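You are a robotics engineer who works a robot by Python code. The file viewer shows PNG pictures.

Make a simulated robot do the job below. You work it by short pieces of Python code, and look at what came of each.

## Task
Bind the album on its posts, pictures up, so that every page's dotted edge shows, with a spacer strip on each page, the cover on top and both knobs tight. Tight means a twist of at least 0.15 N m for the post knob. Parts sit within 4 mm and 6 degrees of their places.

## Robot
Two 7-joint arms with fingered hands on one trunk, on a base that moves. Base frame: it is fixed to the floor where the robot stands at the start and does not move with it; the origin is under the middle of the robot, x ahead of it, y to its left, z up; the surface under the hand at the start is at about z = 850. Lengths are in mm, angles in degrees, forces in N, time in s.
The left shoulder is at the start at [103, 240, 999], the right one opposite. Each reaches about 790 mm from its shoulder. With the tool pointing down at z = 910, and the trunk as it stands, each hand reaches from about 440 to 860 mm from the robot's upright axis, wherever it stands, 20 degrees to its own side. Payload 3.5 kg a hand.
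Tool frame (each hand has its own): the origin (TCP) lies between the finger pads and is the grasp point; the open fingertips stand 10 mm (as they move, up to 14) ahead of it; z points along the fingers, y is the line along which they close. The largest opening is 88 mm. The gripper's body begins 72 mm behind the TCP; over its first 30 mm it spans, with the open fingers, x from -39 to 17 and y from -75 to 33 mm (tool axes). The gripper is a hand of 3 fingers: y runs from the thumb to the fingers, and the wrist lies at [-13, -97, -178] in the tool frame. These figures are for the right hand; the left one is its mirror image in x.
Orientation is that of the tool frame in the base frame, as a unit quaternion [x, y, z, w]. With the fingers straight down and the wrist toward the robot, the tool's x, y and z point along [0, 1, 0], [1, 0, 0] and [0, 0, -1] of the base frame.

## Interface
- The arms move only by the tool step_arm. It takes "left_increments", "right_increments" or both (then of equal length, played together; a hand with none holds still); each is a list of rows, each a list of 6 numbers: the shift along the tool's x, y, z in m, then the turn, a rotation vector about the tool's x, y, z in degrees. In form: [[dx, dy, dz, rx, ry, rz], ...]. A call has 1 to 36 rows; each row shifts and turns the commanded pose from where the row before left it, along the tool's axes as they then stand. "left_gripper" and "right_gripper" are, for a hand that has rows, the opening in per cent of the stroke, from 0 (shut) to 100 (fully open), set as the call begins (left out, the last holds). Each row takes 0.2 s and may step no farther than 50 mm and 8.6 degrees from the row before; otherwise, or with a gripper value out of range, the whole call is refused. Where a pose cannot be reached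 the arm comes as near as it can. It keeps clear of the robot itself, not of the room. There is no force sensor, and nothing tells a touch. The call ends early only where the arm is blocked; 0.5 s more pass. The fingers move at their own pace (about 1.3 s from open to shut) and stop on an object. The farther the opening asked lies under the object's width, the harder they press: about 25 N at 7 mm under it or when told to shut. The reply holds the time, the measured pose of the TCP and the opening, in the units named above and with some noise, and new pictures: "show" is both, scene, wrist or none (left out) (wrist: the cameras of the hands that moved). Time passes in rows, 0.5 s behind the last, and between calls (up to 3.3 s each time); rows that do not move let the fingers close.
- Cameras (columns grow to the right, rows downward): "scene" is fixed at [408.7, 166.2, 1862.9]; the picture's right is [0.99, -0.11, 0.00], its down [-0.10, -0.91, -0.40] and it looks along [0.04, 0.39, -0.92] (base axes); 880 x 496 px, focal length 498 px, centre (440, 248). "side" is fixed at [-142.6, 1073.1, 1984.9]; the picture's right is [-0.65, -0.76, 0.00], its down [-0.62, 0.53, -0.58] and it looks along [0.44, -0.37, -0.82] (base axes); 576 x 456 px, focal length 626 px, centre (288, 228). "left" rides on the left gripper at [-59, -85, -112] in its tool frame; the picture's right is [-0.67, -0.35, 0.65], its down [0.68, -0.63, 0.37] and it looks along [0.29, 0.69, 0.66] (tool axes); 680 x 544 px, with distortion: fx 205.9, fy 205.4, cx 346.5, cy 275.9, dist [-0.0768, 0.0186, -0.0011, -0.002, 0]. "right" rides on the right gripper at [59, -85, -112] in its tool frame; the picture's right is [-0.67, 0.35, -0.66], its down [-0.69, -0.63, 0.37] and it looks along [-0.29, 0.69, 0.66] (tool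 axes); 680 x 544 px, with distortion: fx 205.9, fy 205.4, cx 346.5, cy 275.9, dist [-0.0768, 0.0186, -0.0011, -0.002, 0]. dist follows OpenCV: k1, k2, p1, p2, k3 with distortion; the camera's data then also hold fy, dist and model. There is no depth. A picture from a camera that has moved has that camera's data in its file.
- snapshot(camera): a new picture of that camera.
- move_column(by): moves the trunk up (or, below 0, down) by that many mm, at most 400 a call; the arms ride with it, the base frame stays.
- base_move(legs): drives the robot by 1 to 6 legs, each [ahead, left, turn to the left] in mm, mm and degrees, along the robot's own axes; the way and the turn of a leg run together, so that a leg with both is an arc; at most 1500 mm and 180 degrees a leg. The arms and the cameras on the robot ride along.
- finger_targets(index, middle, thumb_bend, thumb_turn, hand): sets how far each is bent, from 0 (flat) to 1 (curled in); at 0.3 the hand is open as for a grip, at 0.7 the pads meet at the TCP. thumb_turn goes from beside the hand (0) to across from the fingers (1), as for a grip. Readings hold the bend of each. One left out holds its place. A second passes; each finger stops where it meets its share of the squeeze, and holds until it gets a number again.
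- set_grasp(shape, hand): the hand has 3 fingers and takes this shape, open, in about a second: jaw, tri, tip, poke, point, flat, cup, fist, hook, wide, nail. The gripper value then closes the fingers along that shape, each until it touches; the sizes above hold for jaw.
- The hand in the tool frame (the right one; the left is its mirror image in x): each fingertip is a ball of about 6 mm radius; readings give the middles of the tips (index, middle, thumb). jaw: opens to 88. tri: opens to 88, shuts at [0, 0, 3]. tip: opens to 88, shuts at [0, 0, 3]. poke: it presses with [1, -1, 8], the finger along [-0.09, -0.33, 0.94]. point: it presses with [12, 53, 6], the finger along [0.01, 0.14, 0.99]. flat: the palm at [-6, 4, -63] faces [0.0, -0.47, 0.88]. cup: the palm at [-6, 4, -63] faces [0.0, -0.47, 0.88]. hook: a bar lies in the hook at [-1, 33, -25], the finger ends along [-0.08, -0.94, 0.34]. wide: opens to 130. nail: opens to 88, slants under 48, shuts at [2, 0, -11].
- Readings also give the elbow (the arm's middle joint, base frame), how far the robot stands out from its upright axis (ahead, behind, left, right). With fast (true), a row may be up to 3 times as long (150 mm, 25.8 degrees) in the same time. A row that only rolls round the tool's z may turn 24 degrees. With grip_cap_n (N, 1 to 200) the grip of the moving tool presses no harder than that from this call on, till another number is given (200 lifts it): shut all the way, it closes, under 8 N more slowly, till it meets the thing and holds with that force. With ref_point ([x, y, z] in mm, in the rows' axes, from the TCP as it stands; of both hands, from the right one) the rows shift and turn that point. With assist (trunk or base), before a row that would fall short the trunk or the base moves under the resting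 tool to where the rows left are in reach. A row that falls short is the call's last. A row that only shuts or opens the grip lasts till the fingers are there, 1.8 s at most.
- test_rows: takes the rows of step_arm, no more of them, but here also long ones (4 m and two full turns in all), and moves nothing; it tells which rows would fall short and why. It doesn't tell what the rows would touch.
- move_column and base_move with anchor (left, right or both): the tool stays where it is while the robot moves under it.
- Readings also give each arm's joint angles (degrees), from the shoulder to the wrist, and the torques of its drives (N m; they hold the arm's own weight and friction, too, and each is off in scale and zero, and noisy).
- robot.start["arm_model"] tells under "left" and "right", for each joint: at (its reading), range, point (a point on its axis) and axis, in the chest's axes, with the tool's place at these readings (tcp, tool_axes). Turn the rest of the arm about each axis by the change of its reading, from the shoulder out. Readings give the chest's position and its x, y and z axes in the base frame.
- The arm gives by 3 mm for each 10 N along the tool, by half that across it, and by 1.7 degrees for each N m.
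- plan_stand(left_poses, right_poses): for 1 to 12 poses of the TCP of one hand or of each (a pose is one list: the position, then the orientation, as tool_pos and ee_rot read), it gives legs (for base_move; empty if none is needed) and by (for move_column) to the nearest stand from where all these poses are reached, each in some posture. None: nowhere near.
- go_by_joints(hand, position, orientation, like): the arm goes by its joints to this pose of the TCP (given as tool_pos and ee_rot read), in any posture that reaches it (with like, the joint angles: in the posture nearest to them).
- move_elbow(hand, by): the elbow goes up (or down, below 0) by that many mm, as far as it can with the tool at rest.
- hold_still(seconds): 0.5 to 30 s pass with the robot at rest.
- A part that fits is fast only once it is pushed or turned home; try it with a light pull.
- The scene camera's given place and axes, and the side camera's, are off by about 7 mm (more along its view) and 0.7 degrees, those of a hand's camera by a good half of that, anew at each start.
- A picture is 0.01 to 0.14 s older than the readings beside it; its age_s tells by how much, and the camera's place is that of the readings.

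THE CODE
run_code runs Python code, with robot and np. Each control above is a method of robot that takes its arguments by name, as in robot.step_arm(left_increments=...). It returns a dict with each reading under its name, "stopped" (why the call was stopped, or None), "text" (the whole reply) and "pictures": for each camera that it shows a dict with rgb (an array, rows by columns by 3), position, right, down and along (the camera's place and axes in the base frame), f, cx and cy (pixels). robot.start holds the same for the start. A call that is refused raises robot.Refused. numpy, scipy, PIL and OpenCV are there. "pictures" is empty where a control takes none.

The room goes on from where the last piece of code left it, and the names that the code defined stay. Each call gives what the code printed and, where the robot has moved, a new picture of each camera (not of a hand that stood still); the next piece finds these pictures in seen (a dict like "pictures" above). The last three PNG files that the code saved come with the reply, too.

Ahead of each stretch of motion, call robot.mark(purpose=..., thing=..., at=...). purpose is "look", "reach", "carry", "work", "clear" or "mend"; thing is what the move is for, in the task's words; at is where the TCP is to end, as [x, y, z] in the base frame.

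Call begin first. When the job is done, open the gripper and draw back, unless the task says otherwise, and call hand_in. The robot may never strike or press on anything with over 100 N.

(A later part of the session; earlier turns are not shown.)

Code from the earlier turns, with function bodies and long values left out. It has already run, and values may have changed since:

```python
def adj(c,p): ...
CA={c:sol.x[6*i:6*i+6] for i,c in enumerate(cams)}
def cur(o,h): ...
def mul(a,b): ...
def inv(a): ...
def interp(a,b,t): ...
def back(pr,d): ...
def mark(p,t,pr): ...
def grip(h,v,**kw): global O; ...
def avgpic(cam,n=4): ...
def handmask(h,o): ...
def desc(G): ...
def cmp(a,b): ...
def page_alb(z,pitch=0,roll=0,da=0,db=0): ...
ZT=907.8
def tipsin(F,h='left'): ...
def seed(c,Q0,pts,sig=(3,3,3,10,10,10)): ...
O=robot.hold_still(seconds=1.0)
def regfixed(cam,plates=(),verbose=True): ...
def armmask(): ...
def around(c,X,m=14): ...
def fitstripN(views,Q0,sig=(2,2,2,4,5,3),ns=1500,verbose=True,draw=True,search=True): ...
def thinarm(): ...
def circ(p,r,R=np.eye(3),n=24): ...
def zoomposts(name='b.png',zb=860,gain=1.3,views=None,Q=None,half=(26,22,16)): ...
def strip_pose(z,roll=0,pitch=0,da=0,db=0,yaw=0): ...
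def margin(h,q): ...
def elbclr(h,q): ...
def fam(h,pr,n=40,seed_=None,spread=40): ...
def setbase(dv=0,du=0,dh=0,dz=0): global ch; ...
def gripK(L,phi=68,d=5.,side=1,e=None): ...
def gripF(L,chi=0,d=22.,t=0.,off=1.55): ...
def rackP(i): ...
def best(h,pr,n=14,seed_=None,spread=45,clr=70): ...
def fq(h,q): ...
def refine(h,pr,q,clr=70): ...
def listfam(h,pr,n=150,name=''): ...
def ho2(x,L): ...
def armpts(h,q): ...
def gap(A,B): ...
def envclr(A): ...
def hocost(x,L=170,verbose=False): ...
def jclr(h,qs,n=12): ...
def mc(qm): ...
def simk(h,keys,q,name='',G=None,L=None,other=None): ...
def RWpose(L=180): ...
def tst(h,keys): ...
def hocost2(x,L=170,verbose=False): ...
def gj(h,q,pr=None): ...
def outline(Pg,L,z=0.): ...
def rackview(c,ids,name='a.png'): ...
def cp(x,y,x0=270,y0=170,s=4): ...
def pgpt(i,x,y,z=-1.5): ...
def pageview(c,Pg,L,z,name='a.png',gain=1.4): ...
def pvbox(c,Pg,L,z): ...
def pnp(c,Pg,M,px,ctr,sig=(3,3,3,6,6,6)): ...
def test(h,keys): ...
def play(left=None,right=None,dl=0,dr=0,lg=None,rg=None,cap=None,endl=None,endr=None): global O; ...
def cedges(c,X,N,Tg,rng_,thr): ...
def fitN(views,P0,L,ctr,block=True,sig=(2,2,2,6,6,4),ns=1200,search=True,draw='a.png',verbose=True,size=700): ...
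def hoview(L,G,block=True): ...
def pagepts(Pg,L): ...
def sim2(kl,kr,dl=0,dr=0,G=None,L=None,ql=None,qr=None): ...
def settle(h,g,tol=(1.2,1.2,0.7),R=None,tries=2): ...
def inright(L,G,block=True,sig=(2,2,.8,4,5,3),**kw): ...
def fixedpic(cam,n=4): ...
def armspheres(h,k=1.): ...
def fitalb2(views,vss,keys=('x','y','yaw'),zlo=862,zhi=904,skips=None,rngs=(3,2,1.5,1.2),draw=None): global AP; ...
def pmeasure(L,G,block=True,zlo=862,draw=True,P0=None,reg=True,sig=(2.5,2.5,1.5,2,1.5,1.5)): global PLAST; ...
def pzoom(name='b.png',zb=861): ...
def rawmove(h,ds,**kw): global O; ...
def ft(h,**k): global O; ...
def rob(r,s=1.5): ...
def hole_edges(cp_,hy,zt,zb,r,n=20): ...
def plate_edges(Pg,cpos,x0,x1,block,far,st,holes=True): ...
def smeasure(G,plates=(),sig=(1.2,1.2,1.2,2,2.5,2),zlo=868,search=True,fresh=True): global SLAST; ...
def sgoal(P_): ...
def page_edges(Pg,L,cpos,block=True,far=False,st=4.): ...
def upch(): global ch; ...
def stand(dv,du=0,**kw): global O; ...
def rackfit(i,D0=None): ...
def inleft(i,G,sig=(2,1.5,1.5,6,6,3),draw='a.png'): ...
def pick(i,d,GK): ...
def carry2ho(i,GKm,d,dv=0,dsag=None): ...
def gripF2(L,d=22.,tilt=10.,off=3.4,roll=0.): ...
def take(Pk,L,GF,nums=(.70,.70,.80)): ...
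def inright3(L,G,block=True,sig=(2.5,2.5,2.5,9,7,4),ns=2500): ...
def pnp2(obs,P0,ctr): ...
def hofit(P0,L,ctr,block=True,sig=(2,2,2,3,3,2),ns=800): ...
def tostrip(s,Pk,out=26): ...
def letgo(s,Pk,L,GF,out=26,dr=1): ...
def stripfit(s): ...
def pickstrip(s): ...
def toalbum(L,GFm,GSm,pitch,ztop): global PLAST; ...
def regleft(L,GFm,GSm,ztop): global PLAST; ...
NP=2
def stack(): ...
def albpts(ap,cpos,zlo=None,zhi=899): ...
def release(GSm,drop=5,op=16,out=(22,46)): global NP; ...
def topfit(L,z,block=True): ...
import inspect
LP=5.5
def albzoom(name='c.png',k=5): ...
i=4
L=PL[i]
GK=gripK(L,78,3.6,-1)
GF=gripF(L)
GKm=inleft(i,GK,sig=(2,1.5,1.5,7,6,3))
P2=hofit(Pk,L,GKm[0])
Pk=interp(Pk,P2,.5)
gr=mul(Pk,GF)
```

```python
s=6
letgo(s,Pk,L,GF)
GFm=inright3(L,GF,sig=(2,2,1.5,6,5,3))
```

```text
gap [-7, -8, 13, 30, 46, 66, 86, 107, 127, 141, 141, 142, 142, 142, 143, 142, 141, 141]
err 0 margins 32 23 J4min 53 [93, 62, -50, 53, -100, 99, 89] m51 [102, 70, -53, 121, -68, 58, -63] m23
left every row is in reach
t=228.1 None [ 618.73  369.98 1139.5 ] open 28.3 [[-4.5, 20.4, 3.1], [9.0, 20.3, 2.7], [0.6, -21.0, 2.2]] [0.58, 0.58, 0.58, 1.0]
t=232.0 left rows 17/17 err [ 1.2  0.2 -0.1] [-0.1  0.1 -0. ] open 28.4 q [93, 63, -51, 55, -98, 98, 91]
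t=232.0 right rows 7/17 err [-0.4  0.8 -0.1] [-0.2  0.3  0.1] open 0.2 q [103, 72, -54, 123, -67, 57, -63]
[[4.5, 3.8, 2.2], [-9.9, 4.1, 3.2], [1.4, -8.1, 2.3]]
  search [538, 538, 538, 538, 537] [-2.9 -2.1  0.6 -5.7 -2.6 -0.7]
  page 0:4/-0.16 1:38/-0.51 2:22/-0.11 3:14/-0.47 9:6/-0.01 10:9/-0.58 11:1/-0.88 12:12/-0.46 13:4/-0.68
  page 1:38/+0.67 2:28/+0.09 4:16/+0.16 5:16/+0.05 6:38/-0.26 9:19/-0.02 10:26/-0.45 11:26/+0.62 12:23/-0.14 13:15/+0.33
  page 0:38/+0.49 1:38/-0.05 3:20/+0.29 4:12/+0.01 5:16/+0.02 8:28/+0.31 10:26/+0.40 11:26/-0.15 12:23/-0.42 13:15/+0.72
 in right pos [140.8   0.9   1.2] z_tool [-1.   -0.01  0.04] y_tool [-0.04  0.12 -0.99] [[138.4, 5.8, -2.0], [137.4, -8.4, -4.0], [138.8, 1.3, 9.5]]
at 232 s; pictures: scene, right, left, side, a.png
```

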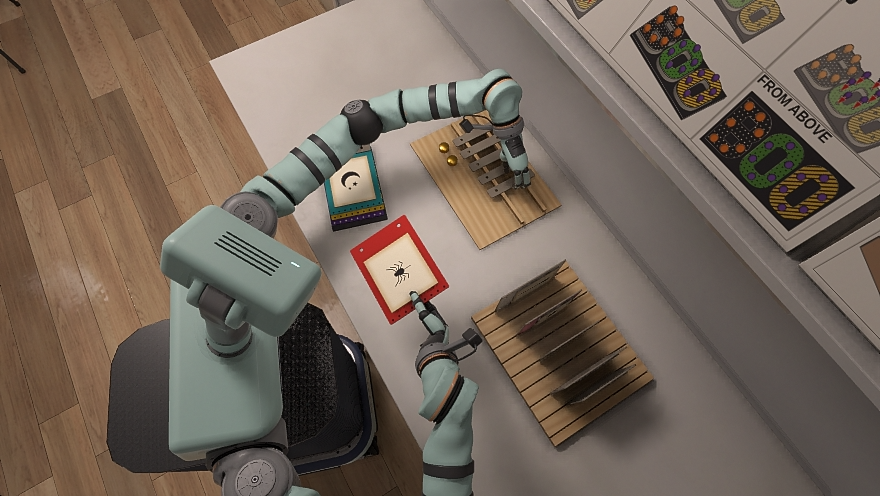

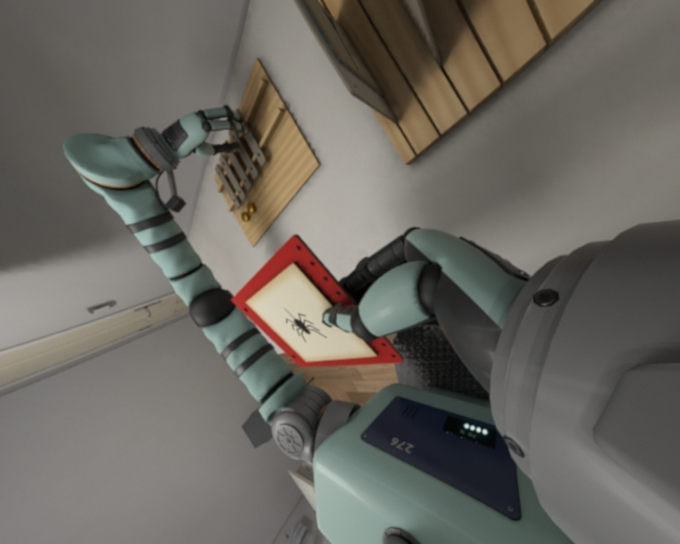

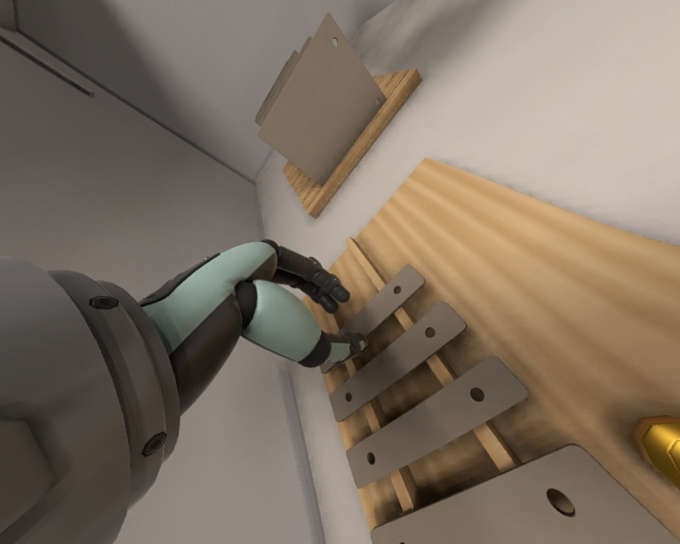

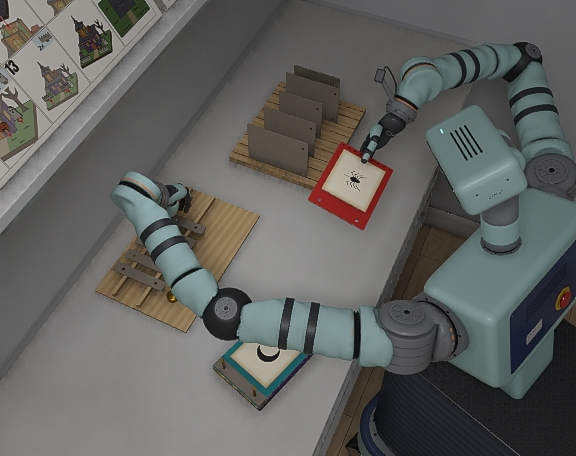

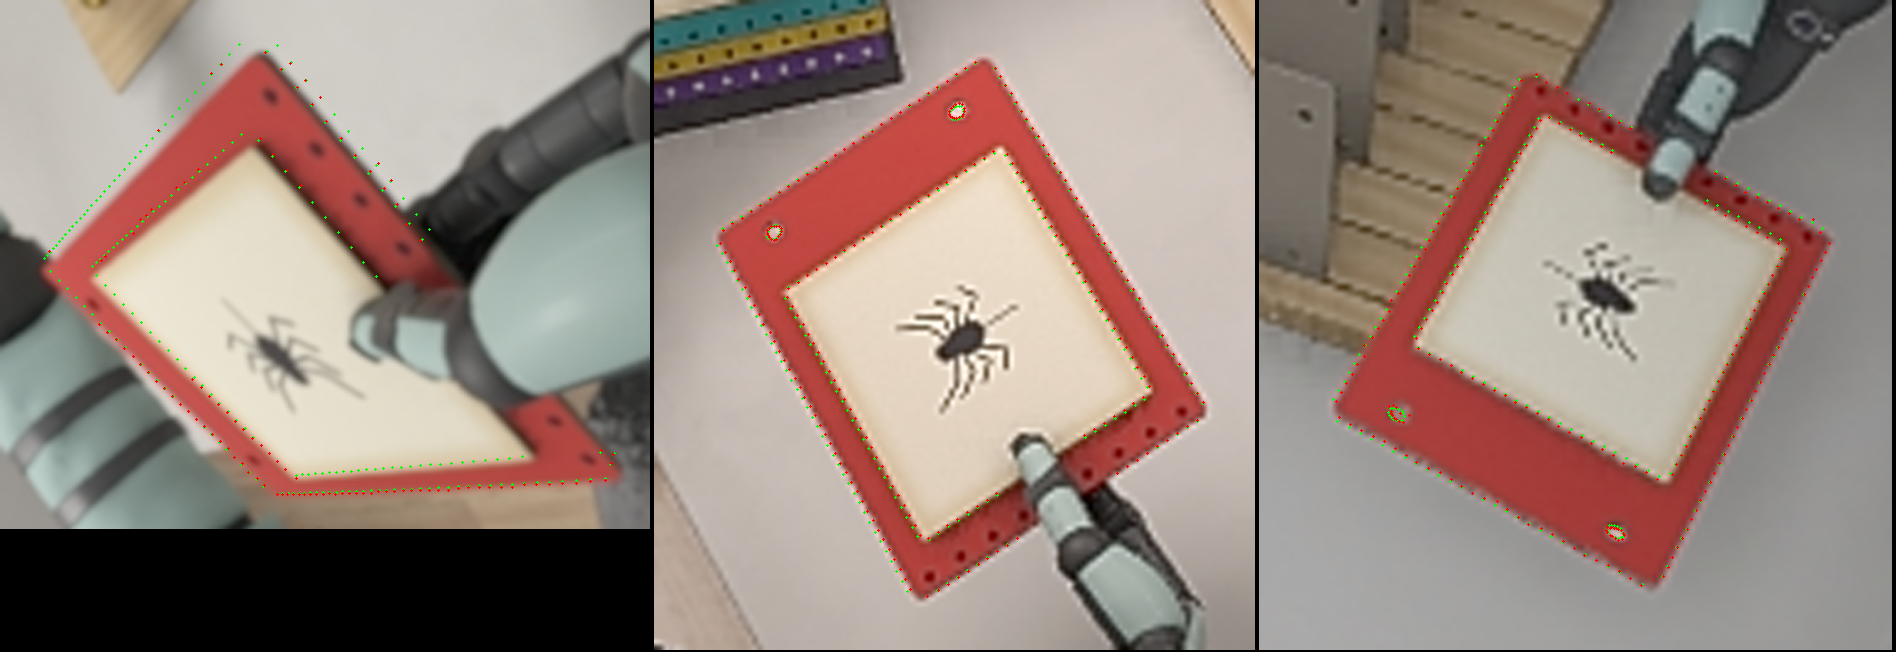

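```python
def inright1(L,G,block=True,sig=(2,2,1.5,4,3,2),draw='c.png'):
    tp=cur(O,'right'); P_=fitN([(adj(avgpic('right',4),CA['right']),handmask('right',O),1.)],mul(tp,inv(G)),L,G[0],block,sig=sig,ns=1500,draw=draw); Gn=mul(inv(P_),tp); print(' in right',desc(Gn),tipsin(P_,'right')); return Gn
G1=inright1(L,GFm)
GSm=pickstrip(s)
```

```text
search [177, 177, 177, 177, 177] [-1.6 -2.8 -0.3  1.1 -0.2  0.1]
  page 0:38/+0.12 1:38/+0.12 2:28/+0.21 3:14/-0.06 9:6/+1.02 10:26/-0.28 11:26/-0.09 12:23/-0.48 13:9/+0.40
 in right pos [142.3   4.    1.6] z_tool [-1.   -0.01  0.04] y_tool [-0.04  0.1  -0.99] [[139.9, 8.9, -1.7], [139.0, -5.5, -3.4], [140.3, 4.6, 9.8]]
  strip 6 (array([ 0.42, -0.37,  0.07]), array([0.07, 0.07, 0.12]))
  strip 5 (array([ 0.97, -0.3 , -0.74]), array([-0.05,  0.29, -0.03]))
t=233.1 left rows 4/4 err [-0.2  0.6  0.1] [-0.1  0.1  0.1] open 28.4 q [90, 63, -50, 56, -98, 95, 91]
[[31.8, -6.7, -3.3], [31.7, 6.7, -2.3], [-9.6, -1.6, -2.2]]
t=234.4 None [876.77 390.   872.  ] open 20.8 [[-6.6, 14.8, 3.4], [8.3, 15.9, 2.6], [0.1, -15.5, 2.3]] [0.62, 0.61, 0.61, 1.0]
t=235.7 left rows 4/4 err [ 0.8 -0.8  0. ] [0. 0. 0.] open 19.8 q [92, 63, -51, 56, -98, 96, 91]
  search [62, 62, 62, 62, 62] [-0.1 -0.4  0.7  1.  -2.6  4.2]
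  page 0:2/+0.04 1:9/-0.27 2:22/-0.04 3:28/+0.04 5:14/+0.08 7:9/+0.19 8:21/+0.19
pos [11.2 -1.6 -0. ] z_tool [ 0.01  0.05 -1.  ] y_tool [ 1.   -0.01  0.01] [[25.5, -5.9, -2.8], [27.0, 7.0, -2.6], [-4.3, -1.3, -2.5]]
at 236 s; pictures: scene, left, side, c.png, a.png
```

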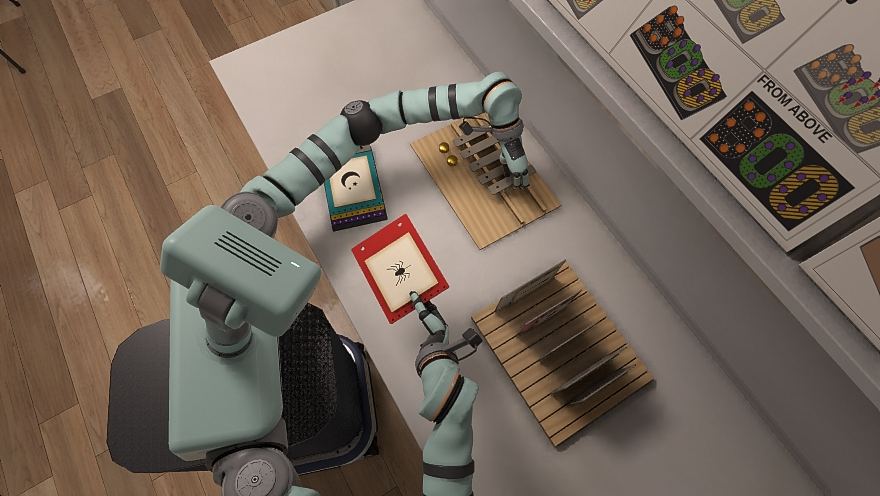

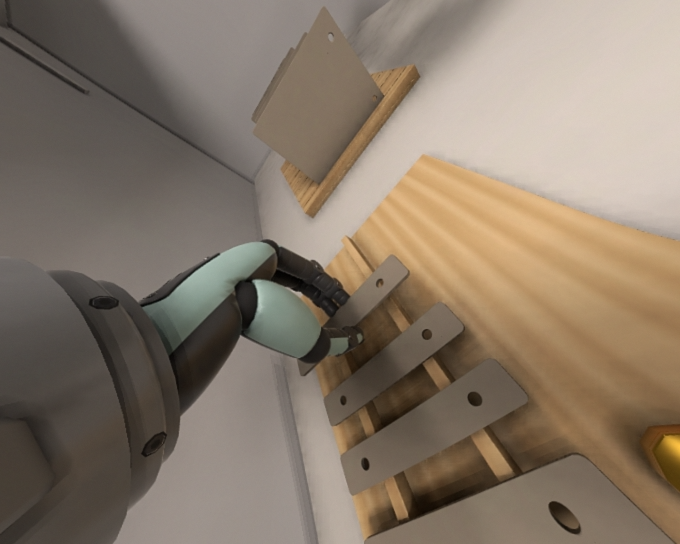

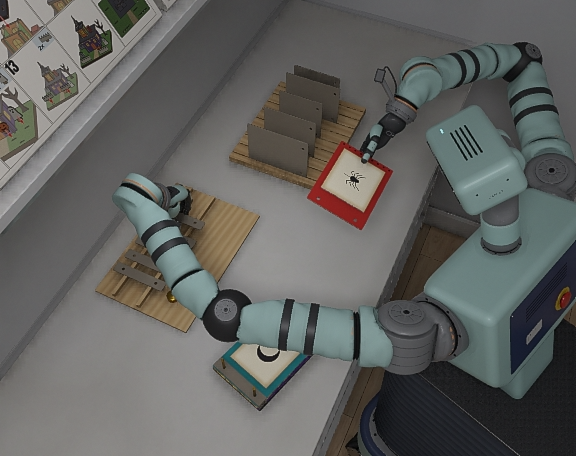

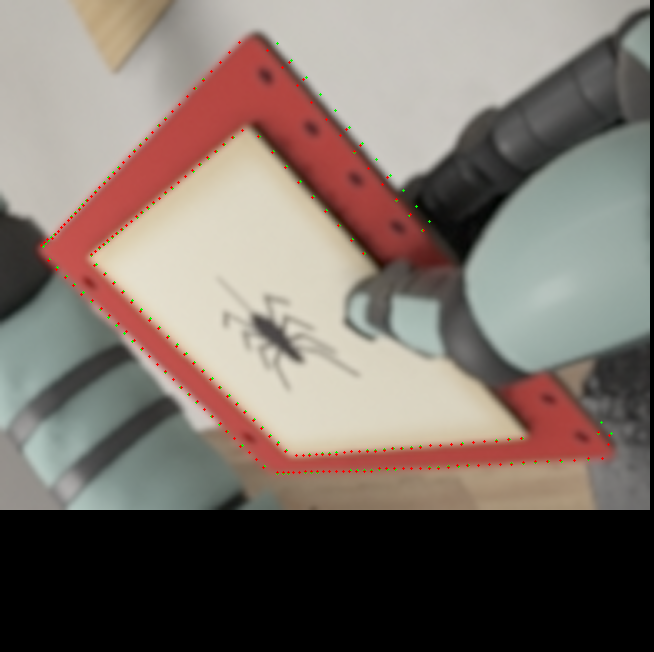

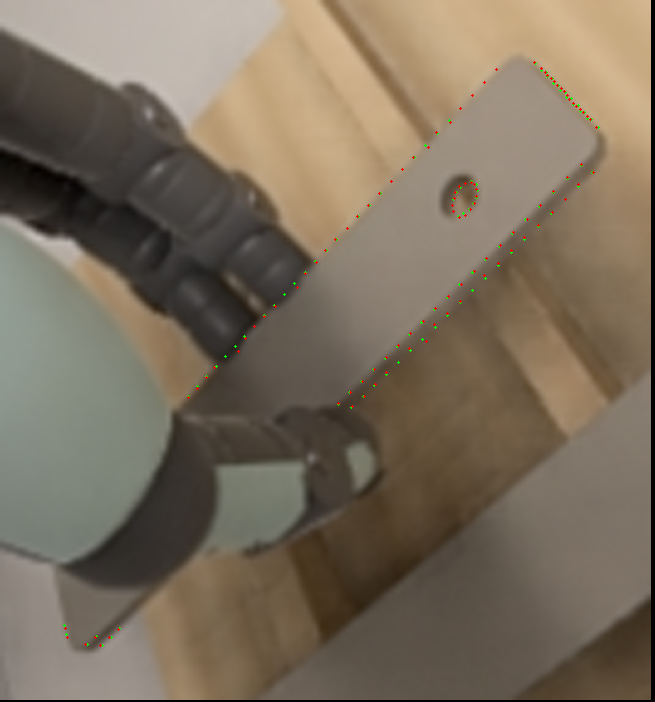

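```python
G2=inright1(L,G1,draw=None); print(cmp(G1,G2),O['right_fingertips'])
G3=inright3(L,GFm,sig=(1,1,1,3,3,2),ns=800)
```

```text
search [178, 177, 177, 177, 176] [-0.4 -0.1  0.5  1.6  0.  -1.3]
  page 0:38/+0.11 1:38/+0.01 2:28/+0.03 3:13/-0.25 9:11/+0.84 10:26/-0.49 11:26/-0.08 12:23/-0.13 13:9/+0.20
 in right pos [142.3   4.    1.1] z_tool [-1.   -0.03  0.03] y_tool [-0.03  0.07 -1.  ] [[139.7, 10.2, -1.4], [140.0, -5.5, -2.2], [140.1, 3.2, 8.4]]
(array([-0.02,  0.5 , -0.07]), array([-0.37, -1.14,  1.77])) [[6.0, 3.0, 2.4], [-9.7, 2.7, 2.5], [-0.3, -7.3, 2.5]]
  search [548, 548, 547, 547, 547] [-0.1 -0.8  0.7  2.3  0.3 -1.3]
  page 0:3/+0.51 1:34/-0.34 2:14/+0.05 3:11/+0.10 9:1/-0.28 10:5/-0.67 11:12/-0.70 12:16/-0.54 13:9/+0.46
  page 1:38/+0.73 2:28/+0.06 4:16/+0.11 5:16/-0.02 6:38/-0.29 9:19/-0.21 10:26/-0.56 11:26/+0.70 12:23/-0.13 13:15/+0.18
  page 0:38/+0.50 1:38/-0.13 3:21/+0.48 4:14/-0.08 5:14/+0.24 8:27/+0.36 10:26/+0.39 11:26/-0.15 12:23/-0.52 13:16/+0.67
 in right pos [140.9   0.7  -0.2] z_tool [-1.   -0.03  0.04] y_tool [-0.05  0.09 -0.99] [[138.2, 6.9, -2.5], [138.5, -8.8, -3.6], [138.7, -0.3, 7.2]]
at 236 s; pictures: a.png
```

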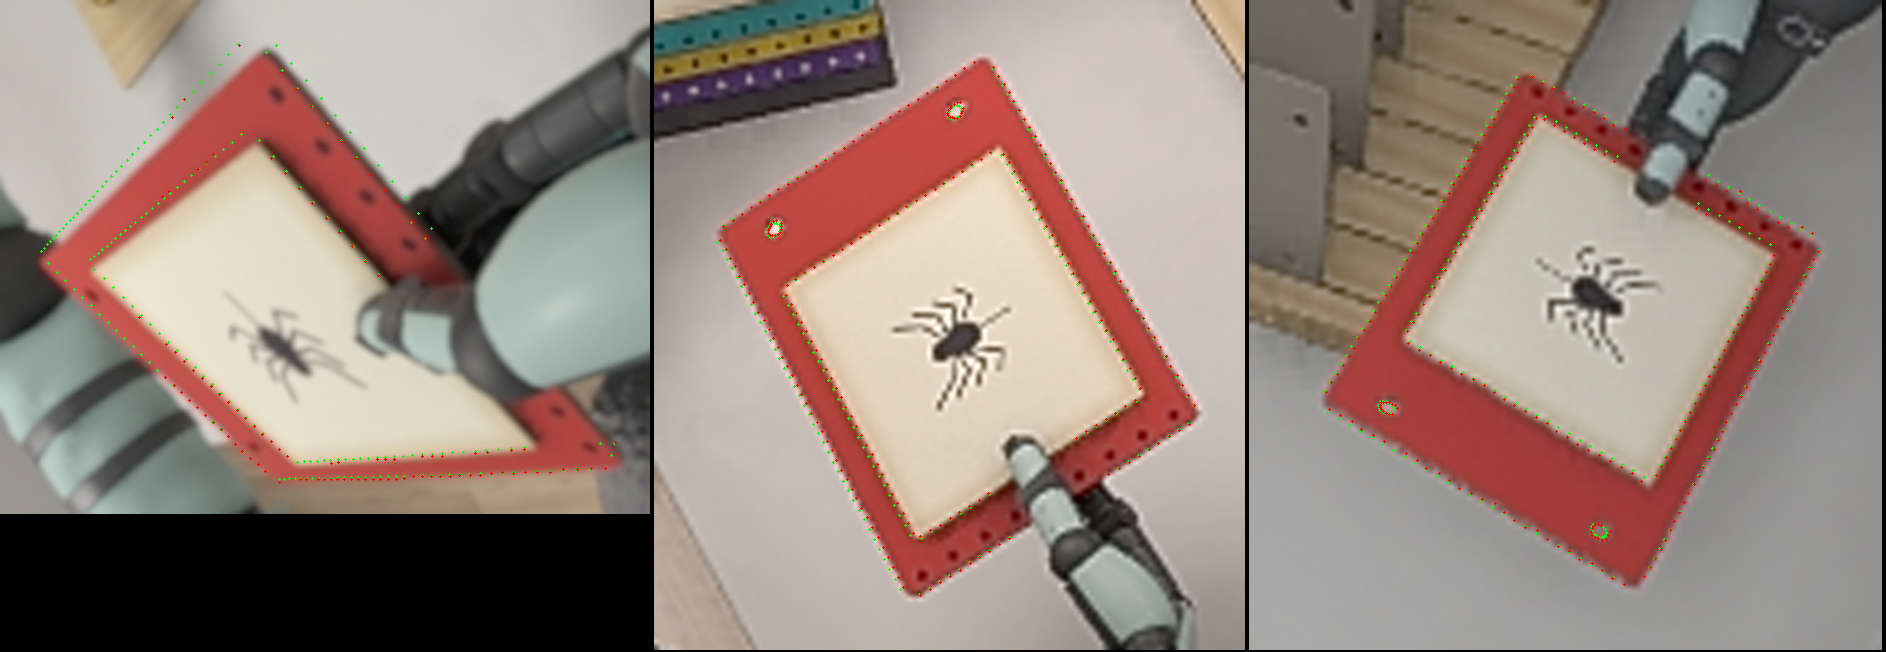

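```python
GFm=G3
_=toalbum(L,GFm,GSm,5,854+LP*NP)
GFm=pmeasure(L,GFm,reg=False,draw=True,sig=(2.5,2.5,3,4,2,1.5)); print(O['right_fingertips'])
```

```text
gap [138, 138, 139, 146, 143, 127, 112, 99, 91, 89, 92, 97, 93, 90]
err 0 margins 27 18 J4min 56 [59, 120, -57, 79, -61, 112, 33] m27 [125, 25, -77, 114, -118, 45, 24] m30
t=239.2 left rows 13/13 err [-2.5  0.7 -0.1] [ 0.2 -0.1 -0.2] open 19.8 q [57, 122, -56, 81, -60, 110, 34]
t=239.2 right rows 10/13 err [-1.3  0.4 -0.8] [-0.   0.1  0.1] open 0.2 q [124, 26, -75, 115, -120, 47, 23]
  alb 0:25/-0.16 3:20/-0.06 4:14/-0.02 5:14/+0.10 6:17/+0.29 7:17/+0.20 8:9/-0.15 9:9/-0.06 cam [ 0.09  0.79  0.07 -0.02  0.06 -0.04]
  alb 1:5/+0.12 2:5/+0.21 3:6/-0.12 cam [ 0.   -0.01 -0.    0.    0.    0.  ]
  alb 1:38/+0.01 3:4/+0.15 cam [ 0.02 -0.   -0.    0.    0.   -0.  ]
  album shift [ 0.1  -0.03] yaw -0.02
  search [568, 568, 568, 568, 568] [-0.2 -1.4  1.2 -0.4  0.3  0.9]
  page 0:38/-0.04 1:38/-0.01 2:28/-0.26 3:2/-0.36 8:28/+0.82 10:26/-0.15 11:26/+0.12 12:23/+0.11 13:19/-0.23
  page 0:37/-0.33 1:38/+0.36 2:28/+0.01 4:14/+0.18 5:14/+0.08 9:19/+0.08 10:26/-0.19 11:26/+0.33 12:23/-0.08 13:16/+0.42
  page 0:38/+0.46 3:21/+0.16 4:16/+0.08 5:16/+0.02 7:38/-0.04 8:28/+0.34 10:26/+0.31 11:26/-0.17 12:23/-0.11 13:17/+0.47
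 near [ 74.85  -2.66 957.3 ]  far [ 73.76  -2.66 956.73] pitch 4.7 roll 0.4
  pos [141.4   0.2  -0.7] z_tool [-1.   -0.01  0.04] y_tool [-0.04  0.09 -0.99]
[[6.0, 3.0, 2.4], [-9.0, 2.9, 2.7], [-0.3, -7.3, 2.5]]
at 239 s; pictures: scene, right, left, side, b.png, a.png
```

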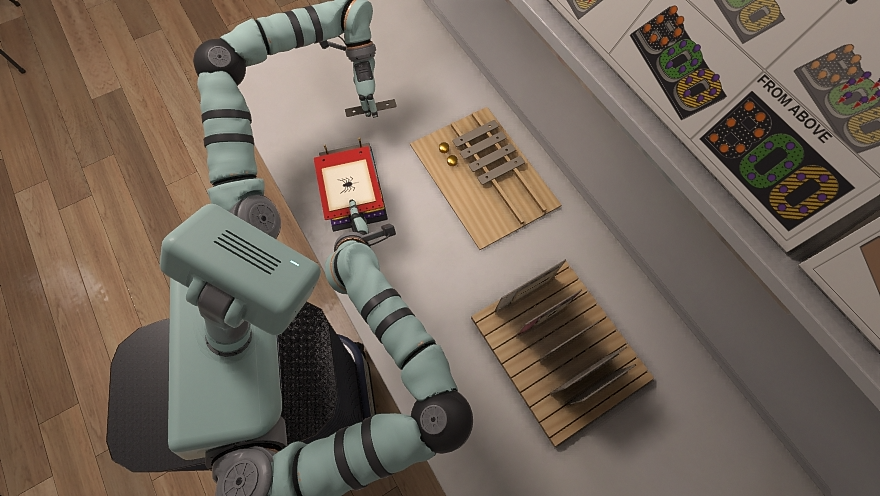

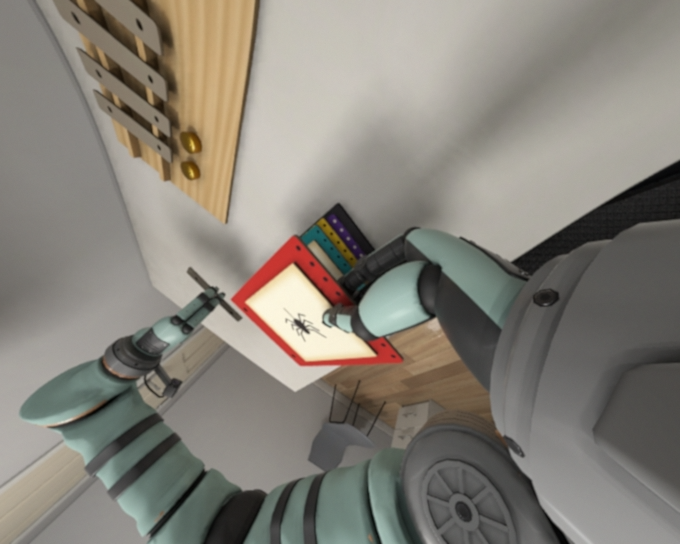

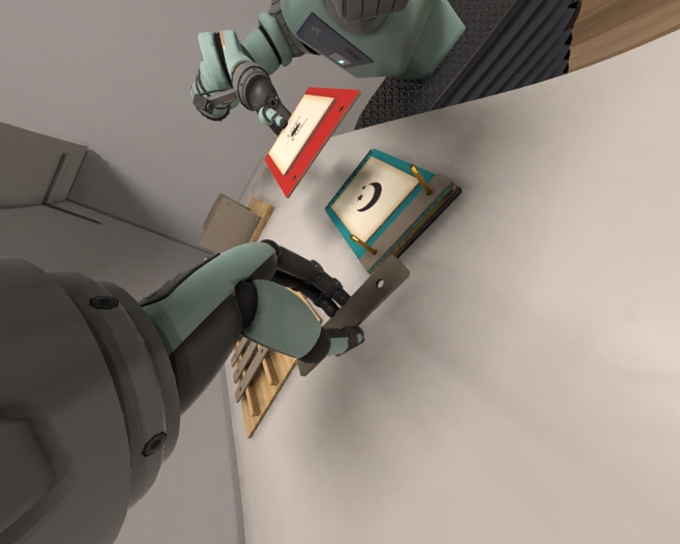

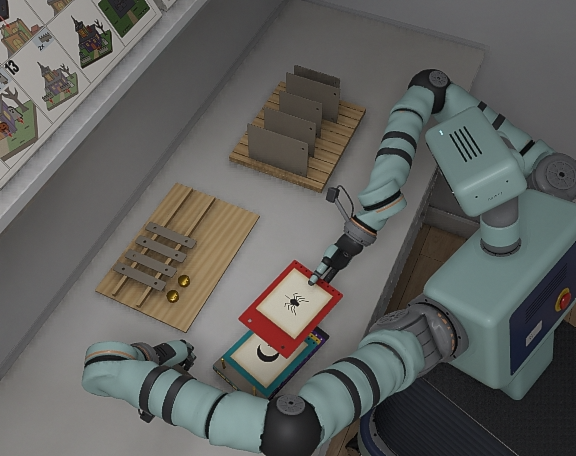

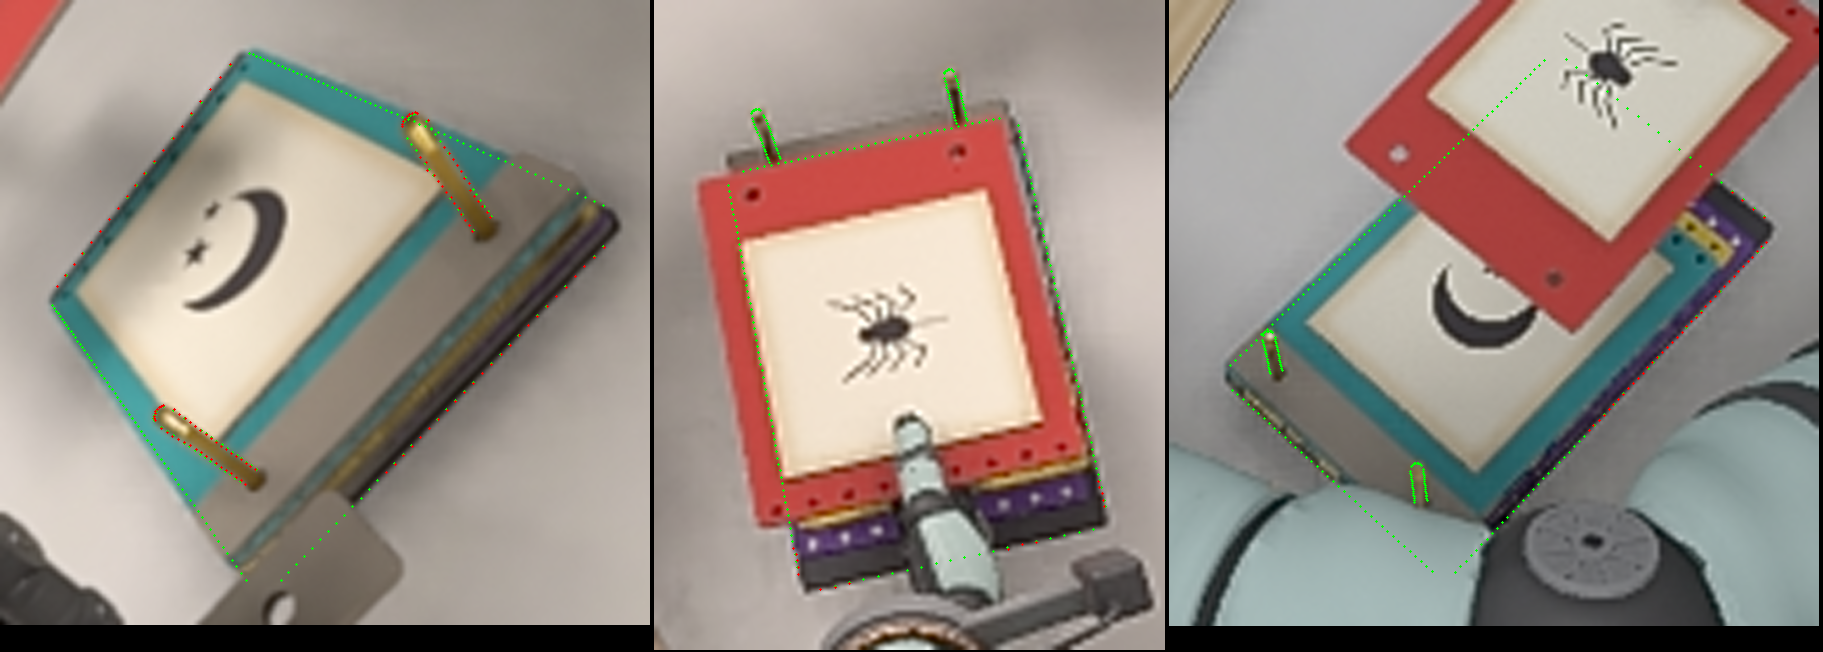

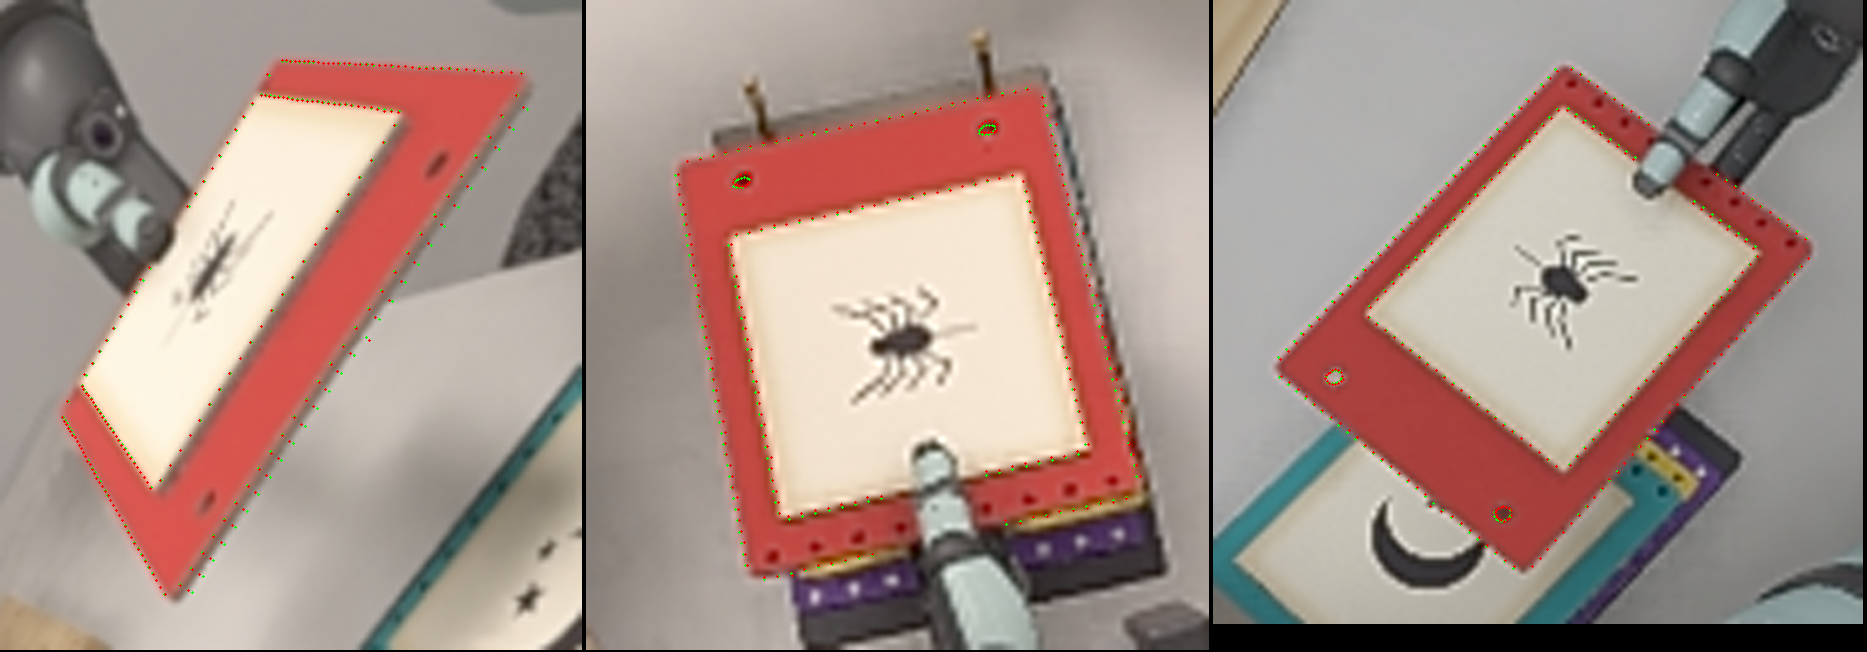

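```python
g=mul(page_alb(ZT+6,5),GFm)
kk=[(mul(page_alb(ZT+16,5,da=12),GFm),28,5),(g,12,4)]
if test('right',kk):
    play(right=kk)
    GFm=pmeasure(L,GFm,reg=False); pzoom(zb=872)
```

```text
right every row is in reach
t=240.9 right rows 6/6 err [-0.2  0.6  1.4] [ 0.  -0.6 -0.1] open 0.2 q [124, 11, -79, 100, -124, 44, 25]
  search [584, 580, 580, 576, 573] [ 0.9 -2.7 -2.5 -0.3 -0.5  1. ]
  page 0:38/+0.33 1:37/-0.04 2:27/-0.23 3:23/+0.15 4:12/+0.05 5:10/+0.33 8:15/+0.40 10:26/+0.34 11:26/+0.02 12:23/-0.19 13:19/+0.06
  page 0:32/-0.28 1:38/+0.49 2:28/+0.07 4:14/+0.21 5:14/+0.17 9:19/+0.09 10:26/-0.28 11:26/+0.41 12:23/-0.16 13:16/+0.38
  page 0:38/-0.05 3:21/-0.11 4:16/-0.25 7:30/+0.09 8:15/+0.52 10:26/-0.16 11:26/+0.16 12:23/+0.11 13:16/+0.30
 near [  2.01  -4.85 912.78]  far [ -0.46  -4.89 911.52] pitch 5.8 roll 0.9
  pos [140.4   0.6   0.8] z_tool [-1.    0.01  0.05] y_tool [-0.05  0.11 -0.99]
at 241 s; pictures: scene, right, side, a.png, b.png
```

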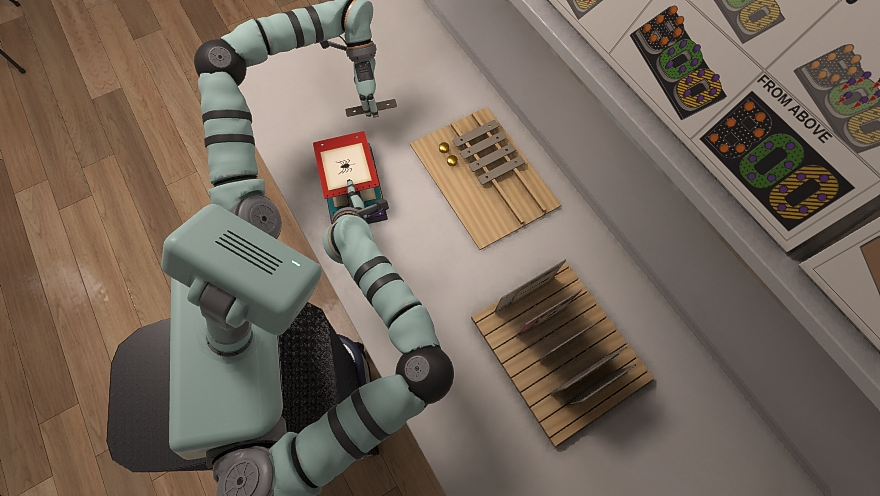

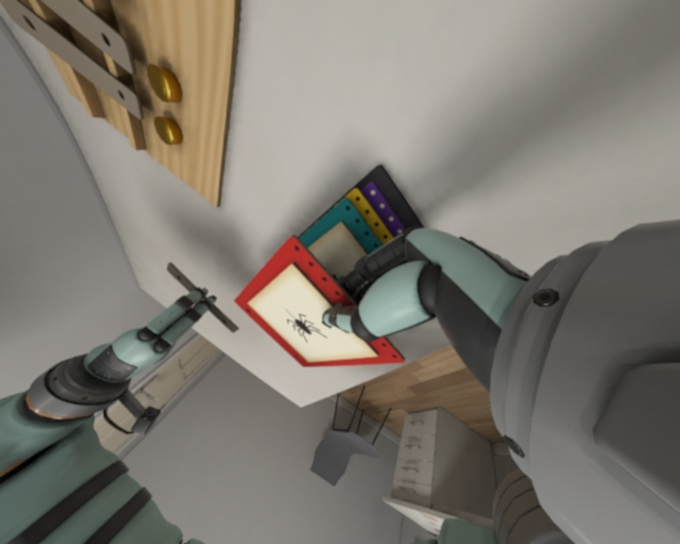

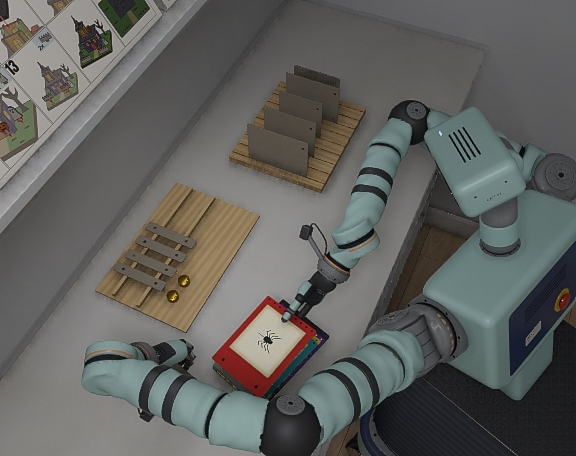

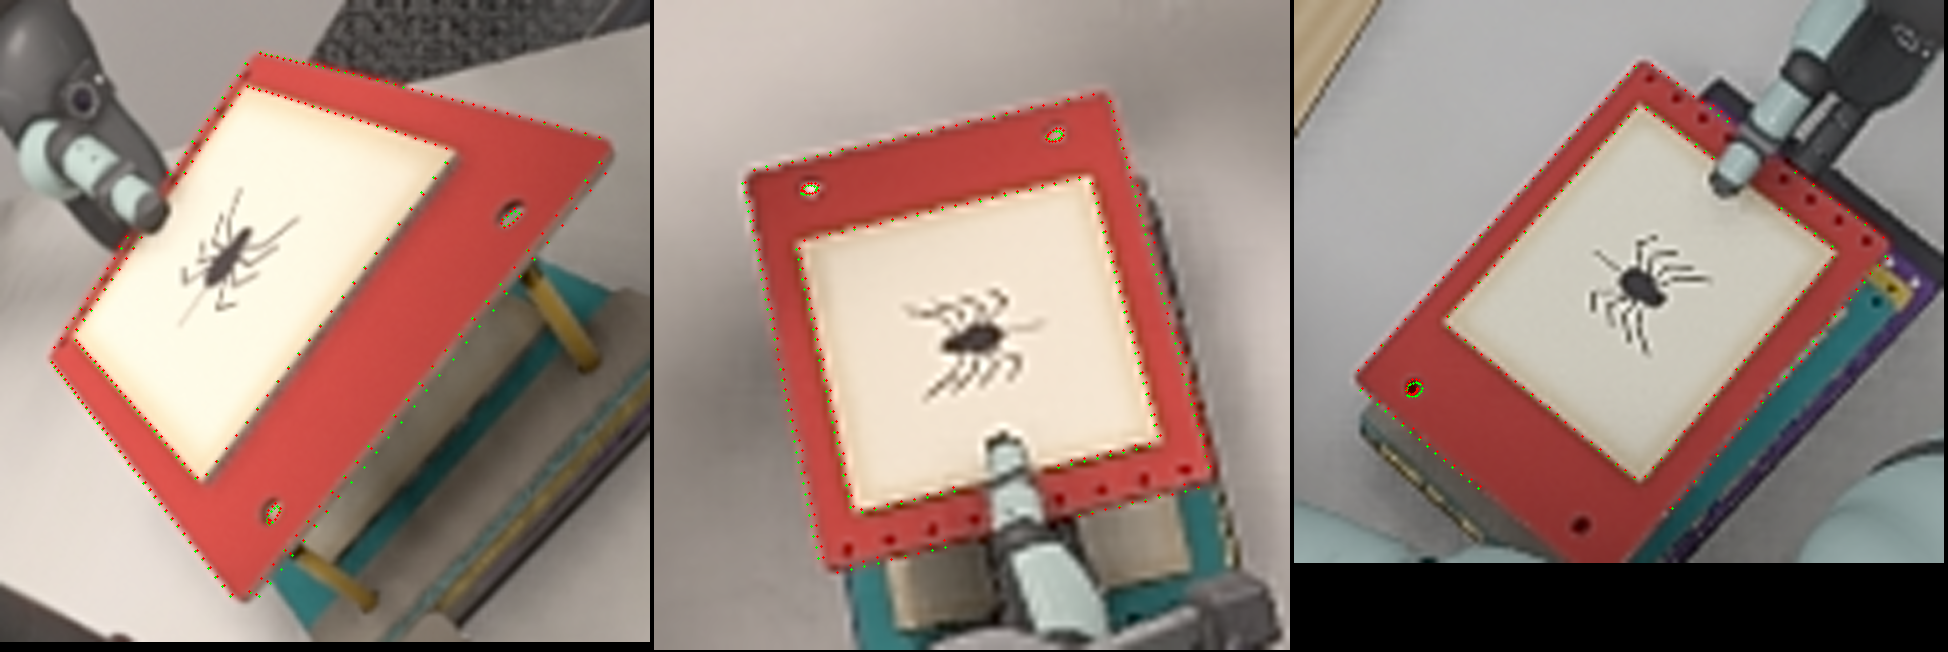

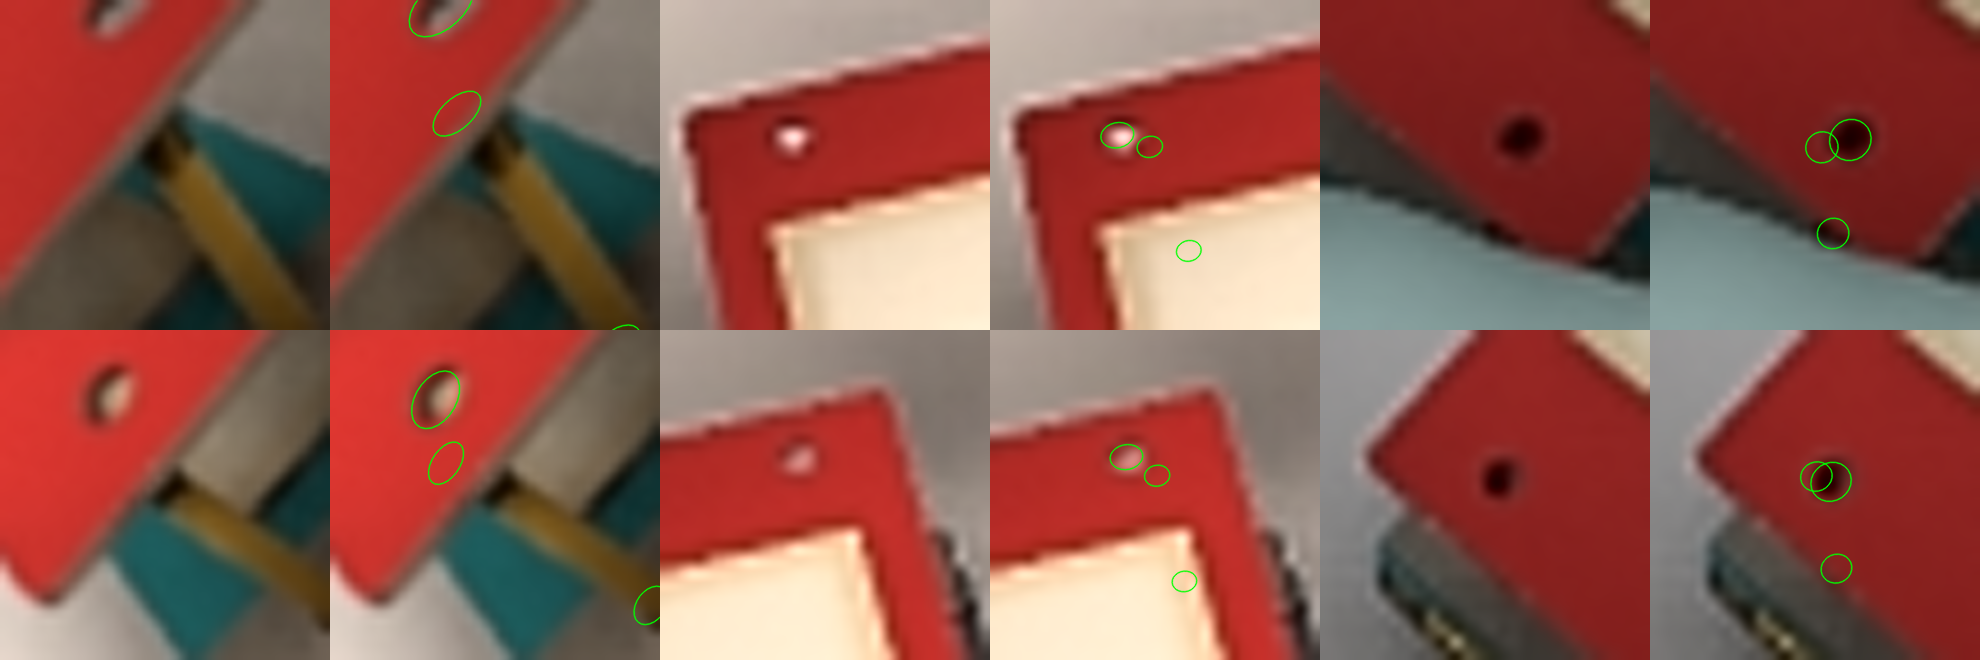

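```python
play(right=[(mul(page_alb(ZT+1.5,5.5),GFm),4,2)])
GFm=pmeasure(L,GFm,reg=False,draw=False); pzoom(zb=872)
```

```text
t=241.9 right rows 3/3 err [0.3 0.9 1.2] [0.  0.2 0.1] open 0.2 q [124, 10, -79, 100, -129, 46, 29]
  search [564, 563, 562, 560, 557] [-0.7 -0.1 -0.3 -0.4  0.1 -0.1]
  page 0:38/+0.25 1:38/-0.07 2:27/-0.25 3:24/+0.13 4:7/-0.50 5:10/+0.47 8:10/+0.46 10:26/+0.32 11:26/+0.03 12:23/-0.24 13:19/+0.05
  page 0:38/-0.11 1:38/+0.46 2:28/+0.11 4:14/+0.14 5:14/+0.30 9:19/+0.16 10:26/-0.32 11:26/+0.44 12:23/-0.08 13:16/+0.38
  page 0:38/-0.04 3:21/-0.12 4:16/+0.04 7:29/-0.09 8:15/+0.46 10:26/-0.14 11:26/+0.17 12:23/+0.09 13:16/+0.31
 near [ -1.4   -0.06 910.19]  far [ -1.32  -0.06 909.92] pitch 5.5 roll 0.2
  pos [140.9   0.8   1.1] z_tool [-1.    0.01  0.06] y_tool [-0.05  0.11 -0.99]
at 242 s; pictures: scene, right, side, b.png
```

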